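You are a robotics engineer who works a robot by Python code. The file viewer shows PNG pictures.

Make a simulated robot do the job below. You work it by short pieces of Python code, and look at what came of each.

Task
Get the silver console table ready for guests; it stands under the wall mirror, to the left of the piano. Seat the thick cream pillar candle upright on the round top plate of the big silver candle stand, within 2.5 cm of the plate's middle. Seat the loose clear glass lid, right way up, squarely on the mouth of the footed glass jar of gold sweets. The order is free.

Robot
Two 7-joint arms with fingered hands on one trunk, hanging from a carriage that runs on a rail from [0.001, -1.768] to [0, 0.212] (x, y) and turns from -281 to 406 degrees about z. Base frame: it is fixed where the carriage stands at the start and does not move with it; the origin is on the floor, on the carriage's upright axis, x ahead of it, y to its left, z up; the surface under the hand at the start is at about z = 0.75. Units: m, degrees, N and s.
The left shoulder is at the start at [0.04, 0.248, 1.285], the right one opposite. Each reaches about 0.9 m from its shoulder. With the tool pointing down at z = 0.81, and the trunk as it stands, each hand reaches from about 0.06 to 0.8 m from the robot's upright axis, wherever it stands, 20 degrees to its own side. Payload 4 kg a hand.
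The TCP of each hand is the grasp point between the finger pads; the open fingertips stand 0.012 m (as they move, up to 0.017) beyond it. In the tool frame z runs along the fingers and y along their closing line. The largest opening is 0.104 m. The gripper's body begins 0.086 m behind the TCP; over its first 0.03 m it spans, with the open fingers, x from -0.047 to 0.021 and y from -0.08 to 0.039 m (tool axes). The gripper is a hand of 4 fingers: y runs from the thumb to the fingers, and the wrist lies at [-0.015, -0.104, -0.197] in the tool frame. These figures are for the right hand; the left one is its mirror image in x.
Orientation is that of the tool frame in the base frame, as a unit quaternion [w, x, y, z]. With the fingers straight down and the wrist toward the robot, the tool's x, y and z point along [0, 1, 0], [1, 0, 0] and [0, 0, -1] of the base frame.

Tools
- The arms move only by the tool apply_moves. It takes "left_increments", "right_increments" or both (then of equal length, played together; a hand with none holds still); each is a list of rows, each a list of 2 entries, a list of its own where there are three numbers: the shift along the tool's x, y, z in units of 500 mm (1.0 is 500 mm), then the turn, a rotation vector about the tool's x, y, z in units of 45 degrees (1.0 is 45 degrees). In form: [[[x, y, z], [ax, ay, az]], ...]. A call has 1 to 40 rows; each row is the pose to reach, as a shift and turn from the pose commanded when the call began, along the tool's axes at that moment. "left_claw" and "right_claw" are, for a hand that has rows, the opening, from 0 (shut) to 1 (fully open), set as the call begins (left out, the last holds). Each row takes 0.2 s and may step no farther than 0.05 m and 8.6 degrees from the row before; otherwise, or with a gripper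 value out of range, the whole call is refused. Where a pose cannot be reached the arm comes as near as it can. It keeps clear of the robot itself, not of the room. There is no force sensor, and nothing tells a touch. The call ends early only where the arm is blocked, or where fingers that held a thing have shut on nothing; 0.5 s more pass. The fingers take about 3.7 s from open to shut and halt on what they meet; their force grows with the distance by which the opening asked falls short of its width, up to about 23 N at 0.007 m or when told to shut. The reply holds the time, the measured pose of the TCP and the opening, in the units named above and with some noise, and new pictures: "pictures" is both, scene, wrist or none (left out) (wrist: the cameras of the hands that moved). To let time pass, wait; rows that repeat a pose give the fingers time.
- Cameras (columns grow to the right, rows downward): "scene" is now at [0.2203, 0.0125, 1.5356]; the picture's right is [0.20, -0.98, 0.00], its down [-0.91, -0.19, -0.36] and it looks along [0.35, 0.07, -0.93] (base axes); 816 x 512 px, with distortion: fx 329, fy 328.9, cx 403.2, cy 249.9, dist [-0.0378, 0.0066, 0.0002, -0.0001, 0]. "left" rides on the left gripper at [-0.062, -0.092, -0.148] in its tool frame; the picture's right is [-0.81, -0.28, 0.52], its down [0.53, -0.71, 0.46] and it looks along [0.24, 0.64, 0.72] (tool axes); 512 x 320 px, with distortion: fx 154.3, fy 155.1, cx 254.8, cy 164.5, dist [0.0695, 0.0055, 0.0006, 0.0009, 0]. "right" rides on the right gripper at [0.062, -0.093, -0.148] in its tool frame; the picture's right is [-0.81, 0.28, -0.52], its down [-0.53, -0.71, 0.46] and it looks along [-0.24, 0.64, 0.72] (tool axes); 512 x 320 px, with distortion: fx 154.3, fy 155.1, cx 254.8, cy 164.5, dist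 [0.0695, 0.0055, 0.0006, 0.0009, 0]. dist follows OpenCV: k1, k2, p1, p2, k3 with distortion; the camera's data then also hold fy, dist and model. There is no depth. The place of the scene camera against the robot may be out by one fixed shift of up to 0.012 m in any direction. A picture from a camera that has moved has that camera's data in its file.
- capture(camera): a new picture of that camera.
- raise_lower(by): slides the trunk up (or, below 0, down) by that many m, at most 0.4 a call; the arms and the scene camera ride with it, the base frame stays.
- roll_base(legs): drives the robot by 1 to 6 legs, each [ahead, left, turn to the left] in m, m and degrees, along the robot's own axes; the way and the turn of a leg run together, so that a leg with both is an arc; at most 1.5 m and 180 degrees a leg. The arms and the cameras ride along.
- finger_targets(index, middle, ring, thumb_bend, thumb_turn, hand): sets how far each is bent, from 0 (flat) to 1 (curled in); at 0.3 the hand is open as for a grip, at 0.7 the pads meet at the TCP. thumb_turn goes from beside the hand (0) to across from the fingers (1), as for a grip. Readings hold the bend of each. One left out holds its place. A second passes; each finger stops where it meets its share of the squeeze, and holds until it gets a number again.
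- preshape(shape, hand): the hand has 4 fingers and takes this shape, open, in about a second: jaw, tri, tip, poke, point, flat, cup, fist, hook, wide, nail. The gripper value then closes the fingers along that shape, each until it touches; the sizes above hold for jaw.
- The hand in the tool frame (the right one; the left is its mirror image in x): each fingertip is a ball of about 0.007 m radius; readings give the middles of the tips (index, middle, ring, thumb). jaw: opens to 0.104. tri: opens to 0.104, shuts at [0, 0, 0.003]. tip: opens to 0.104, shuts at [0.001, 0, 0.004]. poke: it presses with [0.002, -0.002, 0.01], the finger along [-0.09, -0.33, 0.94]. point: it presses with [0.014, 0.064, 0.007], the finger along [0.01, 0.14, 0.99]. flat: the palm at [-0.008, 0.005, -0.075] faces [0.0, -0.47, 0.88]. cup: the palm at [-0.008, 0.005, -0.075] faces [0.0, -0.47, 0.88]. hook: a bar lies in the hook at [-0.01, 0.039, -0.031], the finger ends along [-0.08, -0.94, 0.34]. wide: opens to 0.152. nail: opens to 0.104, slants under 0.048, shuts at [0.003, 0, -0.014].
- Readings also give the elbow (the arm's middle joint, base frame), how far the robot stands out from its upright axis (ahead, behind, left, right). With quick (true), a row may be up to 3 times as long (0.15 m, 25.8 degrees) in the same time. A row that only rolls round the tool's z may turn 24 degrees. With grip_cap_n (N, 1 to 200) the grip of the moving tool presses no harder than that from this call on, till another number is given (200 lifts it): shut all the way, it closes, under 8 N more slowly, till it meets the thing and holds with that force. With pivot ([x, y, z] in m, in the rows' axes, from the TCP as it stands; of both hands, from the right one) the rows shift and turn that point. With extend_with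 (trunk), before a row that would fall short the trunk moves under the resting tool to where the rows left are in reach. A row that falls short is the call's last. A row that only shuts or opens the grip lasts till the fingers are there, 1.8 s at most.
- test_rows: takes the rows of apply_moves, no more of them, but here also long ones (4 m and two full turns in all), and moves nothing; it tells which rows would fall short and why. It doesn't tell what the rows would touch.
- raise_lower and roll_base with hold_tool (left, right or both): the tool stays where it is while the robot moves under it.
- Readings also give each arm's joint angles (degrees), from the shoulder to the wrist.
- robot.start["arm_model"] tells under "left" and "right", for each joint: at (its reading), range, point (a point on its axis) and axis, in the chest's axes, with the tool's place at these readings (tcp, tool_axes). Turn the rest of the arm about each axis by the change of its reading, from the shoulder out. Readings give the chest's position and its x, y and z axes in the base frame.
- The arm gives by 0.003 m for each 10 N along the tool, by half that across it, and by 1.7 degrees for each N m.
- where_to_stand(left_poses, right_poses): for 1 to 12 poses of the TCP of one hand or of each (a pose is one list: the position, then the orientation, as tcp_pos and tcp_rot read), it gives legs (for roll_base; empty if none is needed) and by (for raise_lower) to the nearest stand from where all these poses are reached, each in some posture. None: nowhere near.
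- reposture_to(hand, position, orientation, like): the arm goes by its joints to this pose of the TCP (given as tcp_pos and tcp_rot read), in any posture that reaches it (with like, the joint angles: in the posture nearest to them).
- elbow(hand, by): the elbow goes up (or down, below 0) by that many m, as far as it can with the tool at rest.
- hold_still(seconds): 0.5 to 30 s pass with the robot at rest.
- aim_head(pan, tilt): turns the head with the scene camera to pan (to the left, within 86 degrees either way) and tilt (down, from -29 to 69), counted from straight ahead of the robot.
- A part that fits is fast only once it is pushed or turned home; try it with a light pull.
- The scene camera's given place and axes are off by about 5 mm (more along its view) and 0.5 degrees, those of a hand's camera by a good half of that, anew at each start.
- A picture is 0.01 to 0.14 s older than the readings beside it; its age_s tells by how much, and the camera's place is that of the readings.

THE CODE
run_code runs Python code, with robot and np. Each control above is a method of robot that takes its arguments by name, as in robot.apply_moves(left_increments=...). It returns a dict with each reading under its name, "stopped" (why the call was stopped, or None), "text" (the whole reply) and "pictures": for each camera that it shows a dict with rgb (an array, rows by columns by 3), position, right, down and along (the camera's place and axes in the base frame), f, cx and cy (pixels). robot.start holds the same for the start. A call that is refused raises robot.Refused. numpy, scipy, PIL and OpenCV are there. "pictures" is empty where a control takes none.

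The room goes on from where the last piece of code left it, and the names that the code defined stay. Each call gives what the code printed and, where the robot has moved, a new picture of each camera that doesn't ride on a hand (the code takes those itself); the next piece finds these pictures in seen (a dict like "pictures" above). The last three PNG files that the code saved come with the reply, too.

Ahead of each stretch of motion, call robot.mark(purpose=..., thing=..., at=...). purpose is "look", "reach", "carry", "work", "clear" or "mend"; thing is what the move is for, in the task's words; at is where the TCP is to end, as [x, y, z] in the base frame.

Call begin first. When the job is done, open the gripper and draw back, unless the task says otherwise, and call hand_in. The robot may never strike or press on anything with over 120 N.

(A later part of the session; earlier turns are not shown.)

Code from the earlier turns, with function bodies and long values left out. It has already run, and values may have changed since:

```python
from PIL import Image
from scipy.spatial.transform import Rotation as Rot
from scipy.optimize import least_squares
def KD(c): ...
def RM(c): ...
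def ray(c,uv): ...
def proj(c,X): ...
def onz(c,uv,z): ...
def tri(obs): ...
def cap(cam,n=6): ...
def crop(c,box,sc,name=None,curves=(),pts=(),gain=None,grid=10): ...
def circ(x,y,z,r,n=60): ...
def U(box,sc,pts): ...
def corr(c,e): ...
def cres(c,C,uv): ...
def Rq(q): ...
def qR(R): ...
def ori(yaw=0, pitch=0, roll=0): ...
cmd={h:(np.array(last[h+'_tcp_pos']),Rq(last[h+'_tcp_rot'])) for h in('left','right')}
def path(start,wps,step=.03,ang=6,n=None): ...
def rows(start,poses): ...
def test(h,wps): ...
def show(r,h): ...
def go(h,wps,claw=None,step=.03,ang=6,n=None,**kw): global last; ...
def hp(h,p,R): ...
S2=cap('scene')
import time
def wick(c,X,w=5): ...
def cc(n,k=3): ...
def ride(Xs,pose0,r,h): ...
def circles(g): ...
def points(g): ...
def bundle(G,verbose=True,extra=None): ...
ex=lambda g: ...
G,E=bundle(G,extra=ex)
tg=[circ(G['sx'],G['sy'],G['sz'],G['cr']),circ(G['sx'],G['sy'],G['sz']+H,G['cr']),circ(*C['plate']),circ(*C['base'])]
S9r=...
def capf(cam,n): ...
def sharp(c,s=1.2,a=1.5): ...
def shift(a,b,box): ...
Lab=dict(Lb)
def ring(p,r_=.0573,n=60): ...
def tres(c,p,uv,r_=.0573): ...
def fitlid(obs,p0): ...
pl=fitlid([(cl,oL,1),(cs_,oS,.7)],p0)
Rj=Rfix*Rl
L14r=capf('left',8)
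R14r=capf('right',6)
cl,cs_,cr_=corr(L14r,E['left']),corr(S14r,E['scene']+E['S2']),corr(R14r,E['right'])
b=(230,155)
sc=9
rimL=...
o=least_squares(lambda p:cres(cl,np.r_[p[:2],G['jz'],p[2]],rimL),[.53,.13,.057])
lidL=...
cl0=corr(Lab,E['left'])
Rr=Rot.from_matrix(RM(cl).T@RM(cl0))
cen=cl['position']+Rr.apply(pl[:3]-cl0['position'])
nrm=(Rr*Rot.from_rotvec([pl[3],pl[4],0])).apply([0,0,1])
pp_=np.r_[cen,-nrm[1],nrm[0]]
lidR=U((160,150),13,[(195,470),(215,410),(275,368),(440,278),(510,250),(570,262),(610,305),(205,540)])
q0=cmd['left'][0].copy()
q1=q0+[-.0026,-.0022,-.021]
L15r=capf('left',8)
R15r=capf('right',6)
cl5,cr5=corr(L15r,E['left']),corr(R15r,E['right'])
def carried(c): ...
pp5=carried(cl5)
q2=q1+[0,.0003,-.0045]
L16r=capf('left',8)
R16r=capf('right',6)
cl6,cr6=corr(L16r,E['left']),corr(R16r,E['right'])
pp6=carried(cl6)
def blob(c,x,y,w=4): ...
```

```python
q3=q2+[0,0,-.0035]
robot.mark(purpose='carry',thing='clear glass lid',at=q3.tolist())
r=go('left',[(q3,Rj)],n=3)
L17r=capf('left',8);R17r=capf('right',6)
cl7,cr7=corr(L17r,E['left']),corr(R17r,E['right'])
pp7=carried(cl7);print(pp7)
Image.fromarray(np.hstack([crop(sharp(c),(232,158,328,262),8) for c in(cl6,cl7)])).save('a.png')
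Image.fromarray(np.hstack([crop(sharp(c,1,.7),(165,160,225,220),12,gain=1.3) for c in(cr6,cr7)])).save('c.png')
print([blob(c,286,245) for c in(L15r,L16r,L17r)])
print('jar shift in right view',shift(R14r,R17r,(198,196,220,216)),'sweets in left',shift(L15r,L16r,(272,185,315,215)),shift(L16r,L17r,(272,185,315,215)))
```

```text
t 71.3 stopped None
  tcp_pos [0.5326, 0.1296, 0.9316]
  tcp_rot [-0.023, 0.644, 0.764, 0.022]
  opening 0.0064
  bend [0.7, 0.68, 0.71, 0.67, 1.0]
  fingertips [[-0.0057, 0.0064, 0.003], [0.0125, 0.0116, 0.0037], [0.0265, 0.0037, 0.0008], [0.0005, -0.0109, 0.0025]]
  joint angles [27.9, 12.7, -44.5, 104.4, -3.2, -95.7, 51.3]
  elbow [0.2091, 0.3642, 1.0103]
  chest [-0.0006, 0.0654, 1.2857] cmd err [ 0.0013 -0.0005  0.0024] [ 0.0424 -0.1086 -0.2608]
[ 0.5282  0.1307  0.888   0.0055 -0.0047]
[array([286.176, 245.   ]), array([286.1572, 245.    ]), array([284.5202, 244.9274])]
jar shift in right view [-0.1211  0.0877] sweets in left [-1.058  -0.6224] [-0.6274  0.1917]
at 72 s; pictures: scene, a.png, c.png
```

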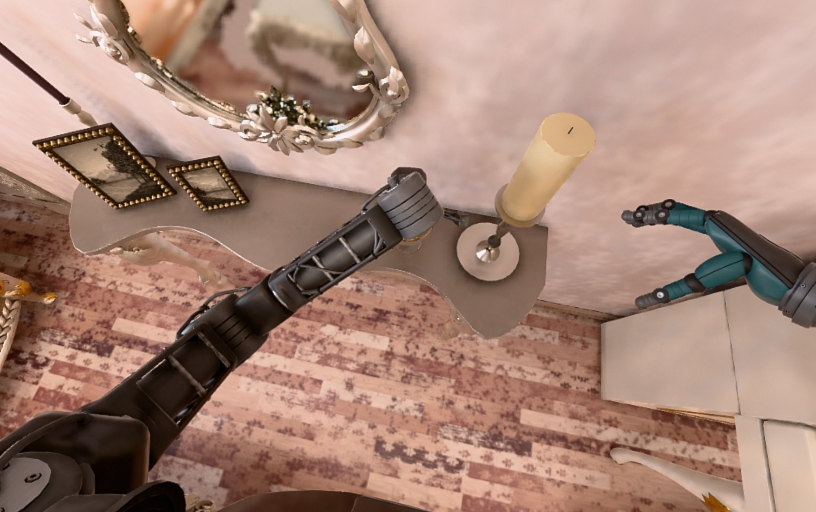

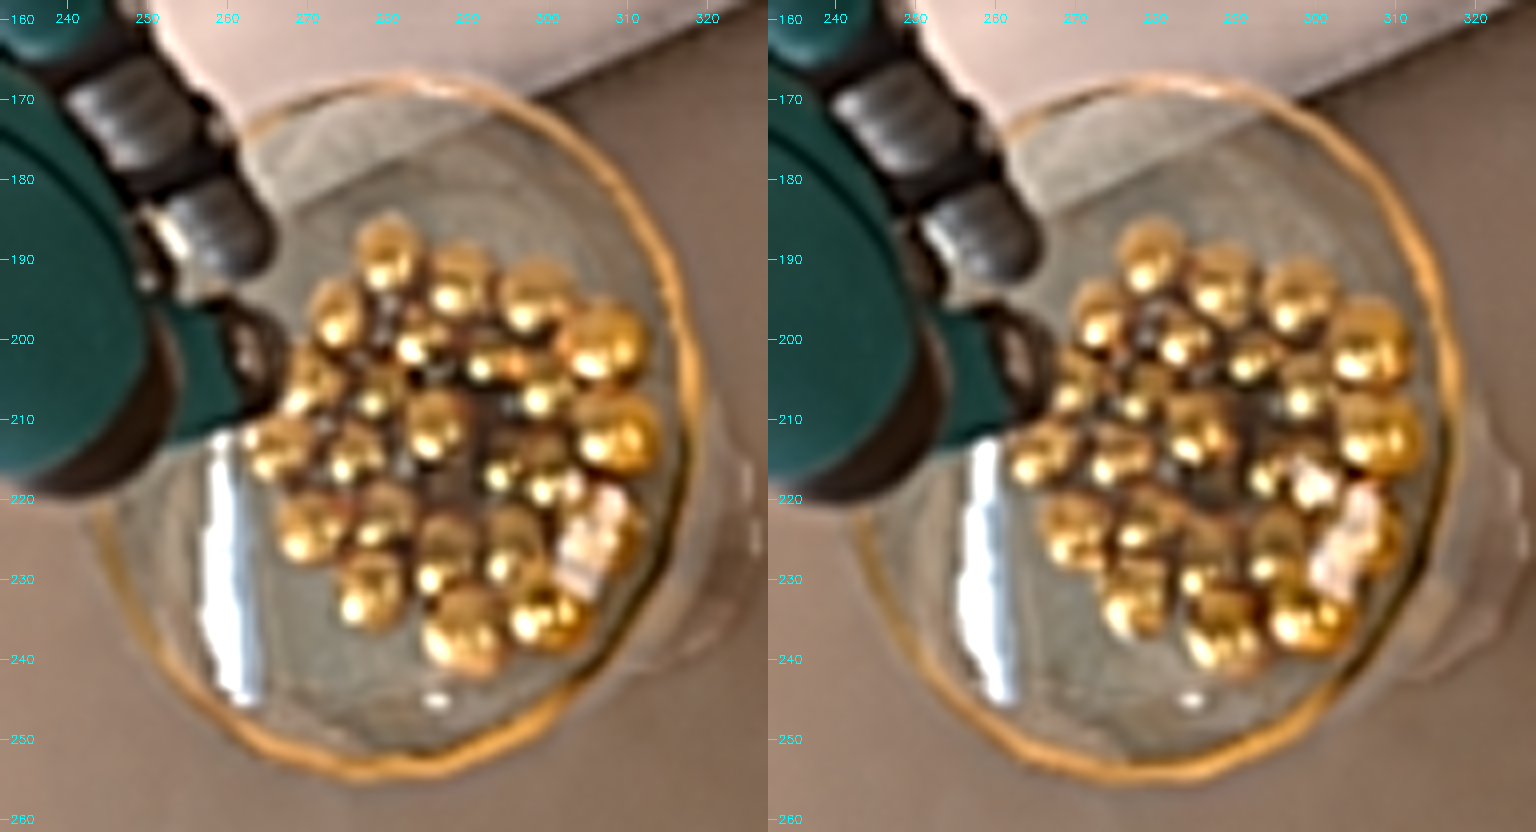

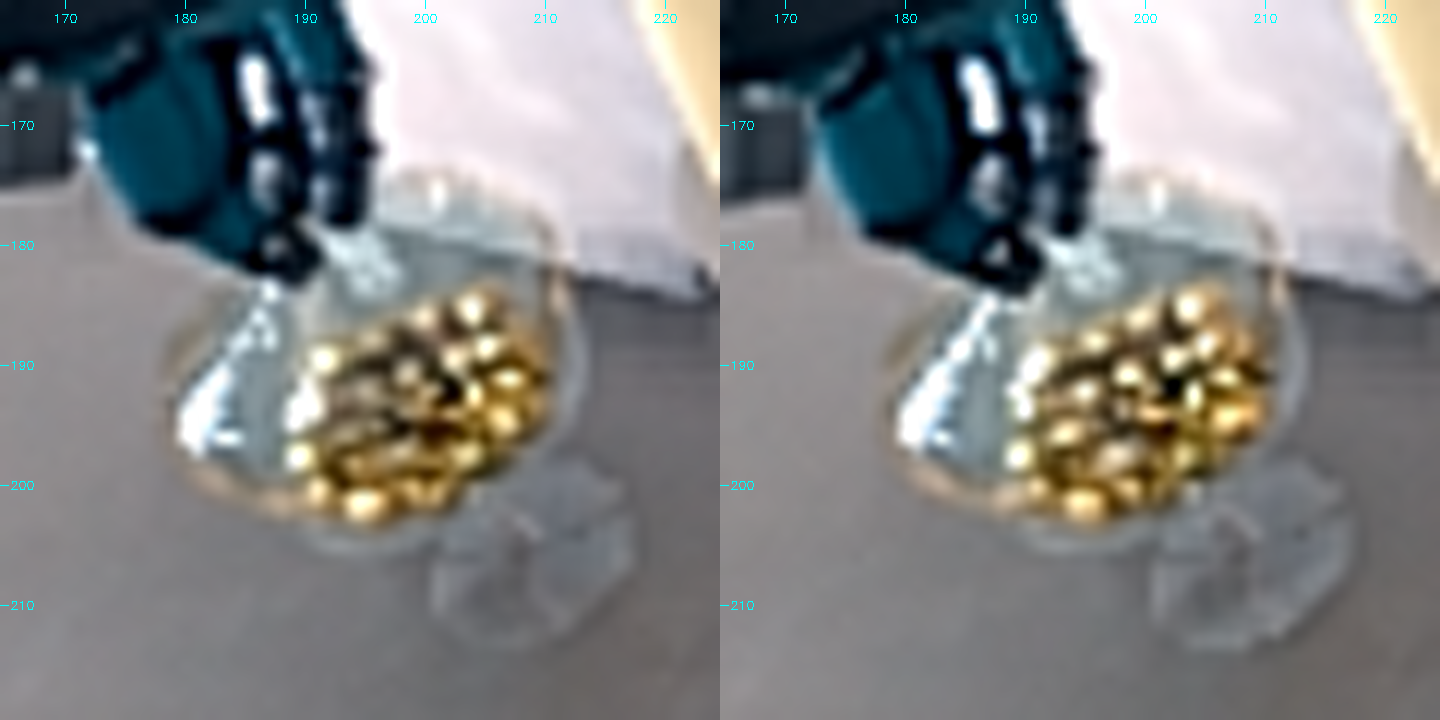

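```python
rest=np.array([.40,.33,1.06])
robot.mark(purpose='clear',thing='clear glass lid',at=rest.tolist())
r=go('left',[(q3+[0,0,.0008],Rj)],n=1,claw=.55)
if r['left_opening']<.04: time.sleep(1.5)
L18r=capf('left',8);R18r=capf('right',6)
cl8,cr8=corr(L18r,E['left']),corr(R18r,E['right'])
Image.fromarray(np.hstack([crop(sharp(c),(232,158,328,262),8) for c in(cl7,cl8)])).save('a.png')
Image.fromarray(np.hstack([crop(sharp(c,1,.7),(165,160,225,220),12,gain=1.3) for c in(cr7,cr8)])).save('c.png')
```

```text
t 73.5 stopped None
  tcp_pos [0.5327, 0.1297, 0.9307]
  tcp_rot [-0.024, 0.644, 0.764, 0.021]
  opening 0.0562
  bend [0.48, 0.48, 0.48, 0.49, 1.0]
  fingertips [[-0.006, 0.0352, 0.0043], [0.0112, 0.0348, 0.0043], [0.0268, 0.0358, 0.0006], [0.0002, -0.0366, 0.0027]]
  joint angles [27.8, 12.8, -44.4, 104.4, -3.1, -95.6, 51.2]
  elbow [0.207, 0.3637, 1.0101]
  chest [-0.0007, 0.0655, 1.2857] cmd err [ 0.0014 -0.0004  0.0007] [ 0.0283  0.0528 -0.2557]
at 74 s; pictures: scene, a.png, c.png
```

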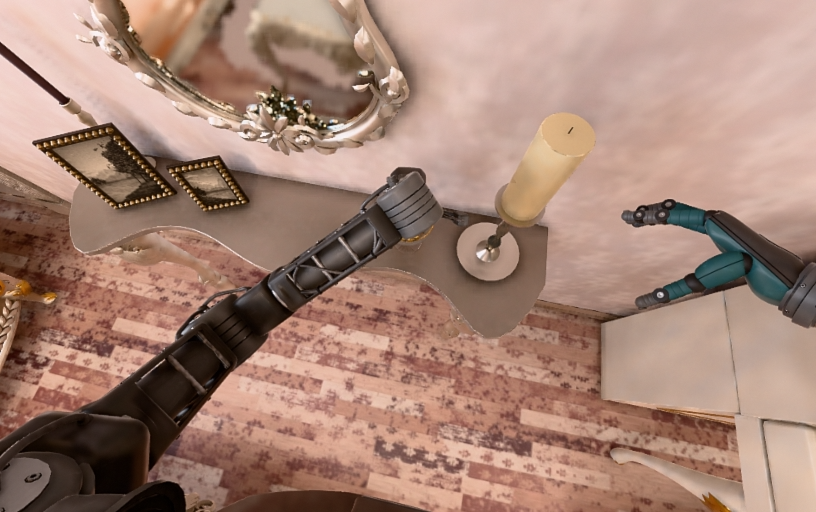

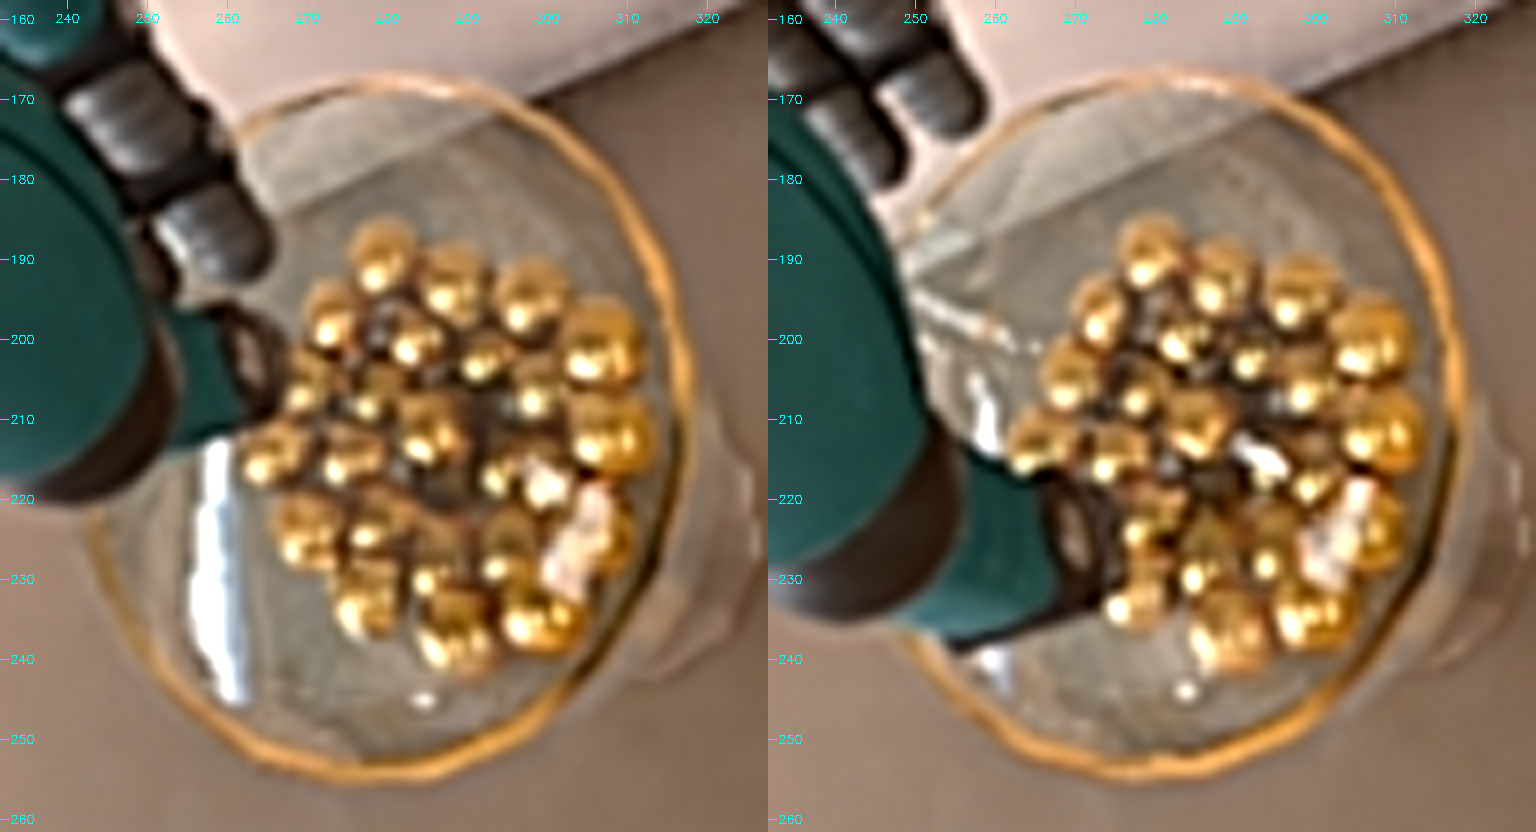

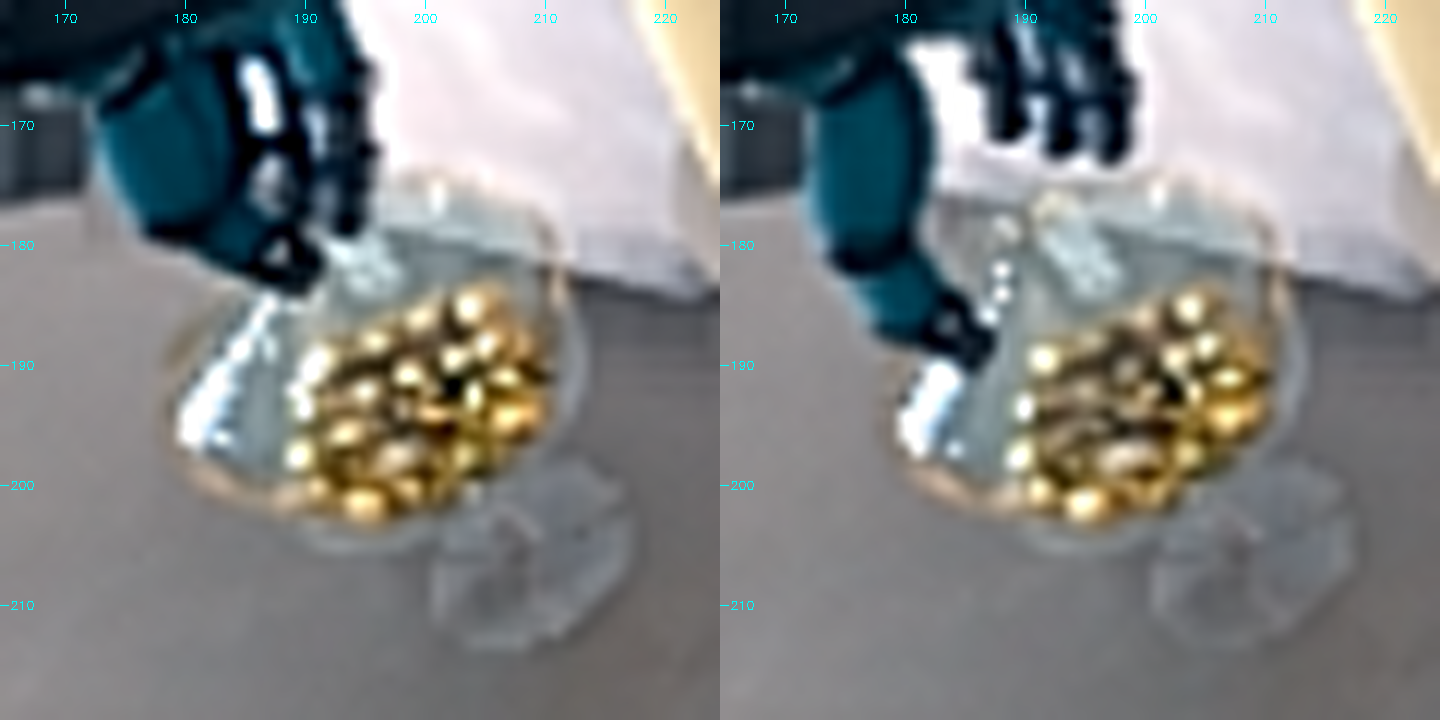

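```python
rest=np.array([.41,.31,1.04])
wps=[(q3+[-.007,.003,.045],Rj),(q3+[-.04,.05,.085],Rj),(rest,ori(0))]
robot.mark(purpose='clear',thing='clear glass lid',at=rest.tolist())
r=go('left',wps,claw=1.0,step=.025)
Lf,Rf,Sf=capf('left',15),capf('right',15),capf('scene',15)
clf,crf,csf=corr(Lf,E['left']),corr(Rf,E['right']),corr(Sf,E['scene']+E['S2'])
ax=[(G['jx'],G['jy'],z) for z in(.928,.952)]
u,v=proj(clf,np.array([G['jx'],G['jy'],.9])).astype(int)
crop(sharp(clf,1,.8),(max(u-110,0),max(v-75,0),min(u+110,512),v+85),6,'a.png',pts=ax,grid=20)
Image.fromarray(np.hstack([crop(sharp(csf,1,.6),(374,180,444,256),11,pts=ax),crop(sharp(crf,1,.6),(160,150,230,226),11,pts=ax)])).save('b.png')
crop(csf,(20,100,620,350),2,'c.png',curves=tg,grid=50)
print('frames shift',shift(S9r,Sf,(40,120,250,215)),'vs before',shift(S2,Sf,(60,120,250,215)),'stand',shift(S2,Sf,(456,232,522,262)),'jar',shift(S2,Sf,(382,220,436,250)),'candle',shift(S9r,Sf,(495,110,600,226)))
```

```text
t 77.5 stopped None
  tcp_pos [0.411, 0.3091, 1.0423]
  tcp_rot [0.0, 0.708, 0.706, 0.002]
  opening 0.0985
  bend [0.3, 0.3, 0.3, 0.34, 0.97]
  fingertips [[-0.0063, 0.0593, 0.0034], [0.0112, 0.0588, 0.0042], [0.0276, 0.0591, 0.0009], [-0.0003, -0.0589, 0.002]]
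  joint angles [4.5, 37.5, -7.2, 143.8, 26.5, -100.7, 33.8]
  elbow [0.0924, 0.5103, 1.0274]
  chest [-0.0006, 0.0654, 1.2861] cmd err [ 0.001  -0.0009  0.0023] [ 0.1621 -0.1621 -0.1621]
frames shift [0.4063 0.165 ] vs before [-0.3069 -0.2086] stand [-0.2872  0.0336] jar [-0.1678 -0.3381] candle [-0.4231  0.5941]
at 80 s; pictures: scene, a.png, b.png, c.png
```

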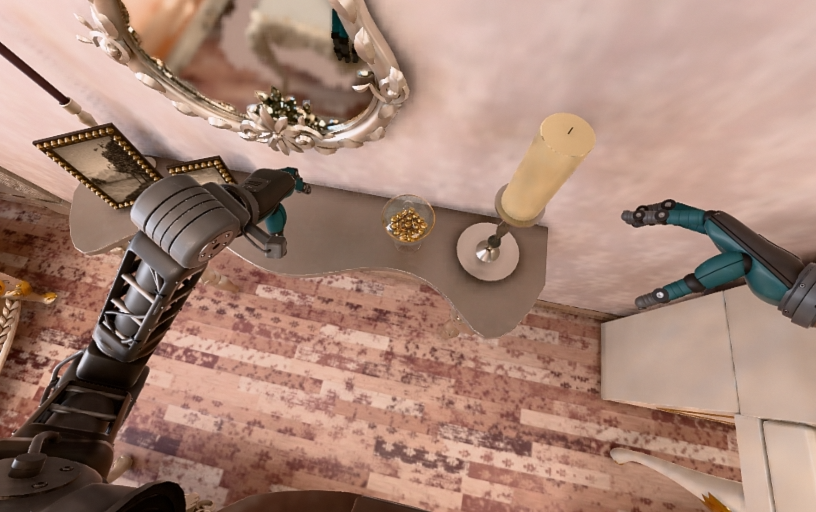

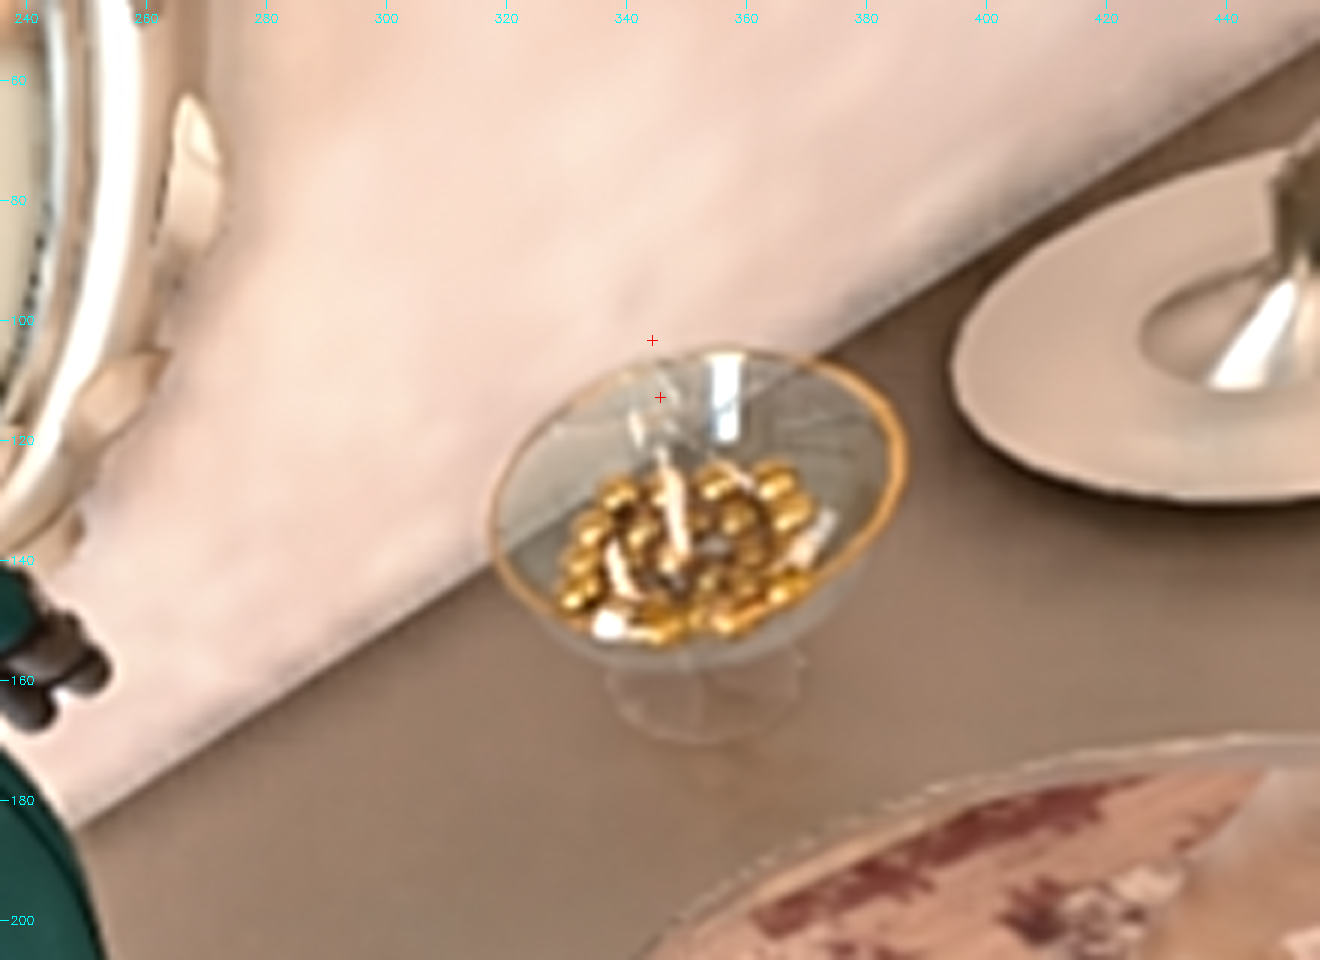

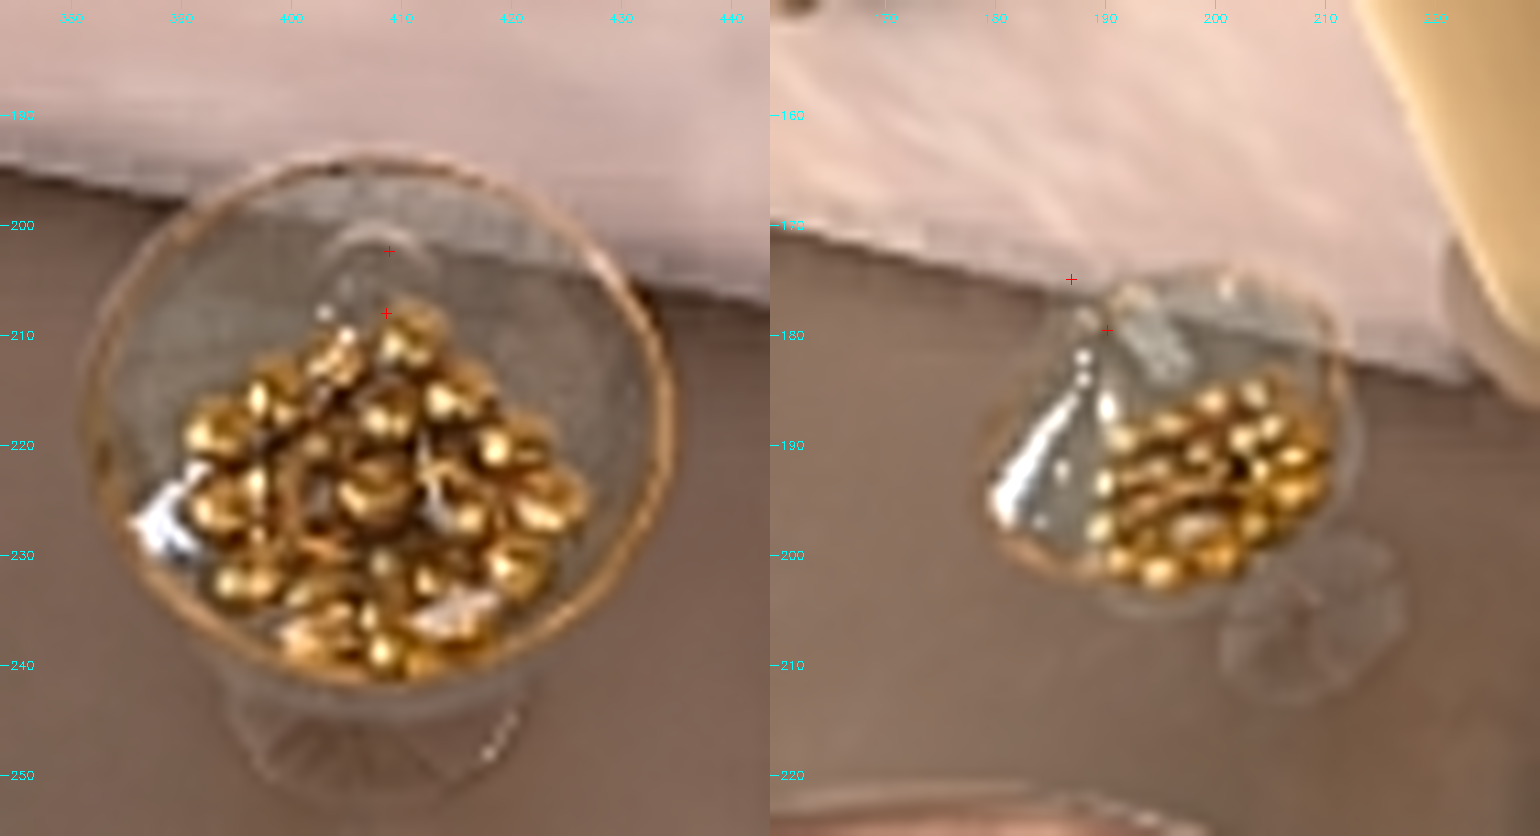

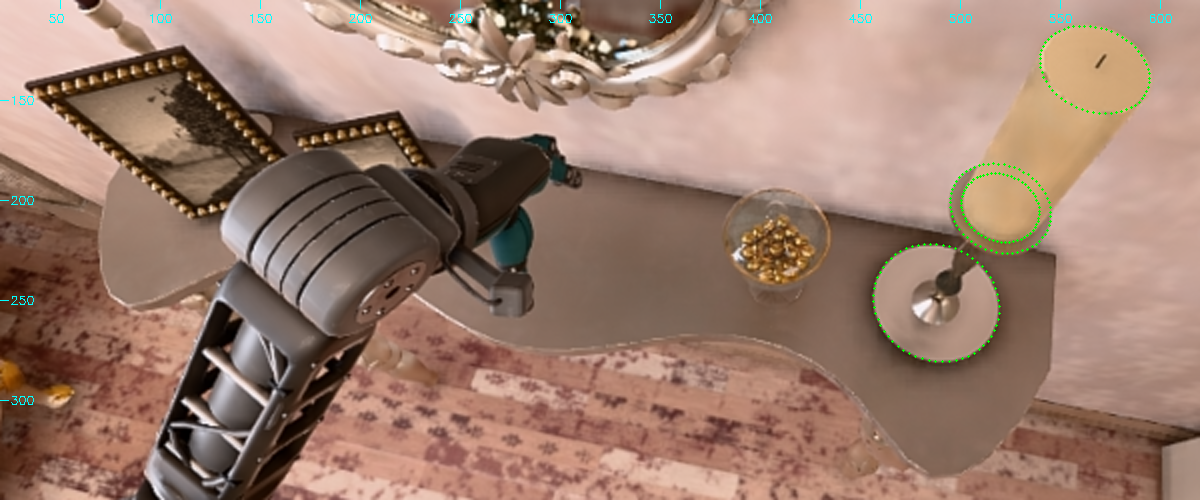

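Request:
hand_in()

```text
Handed in.
```

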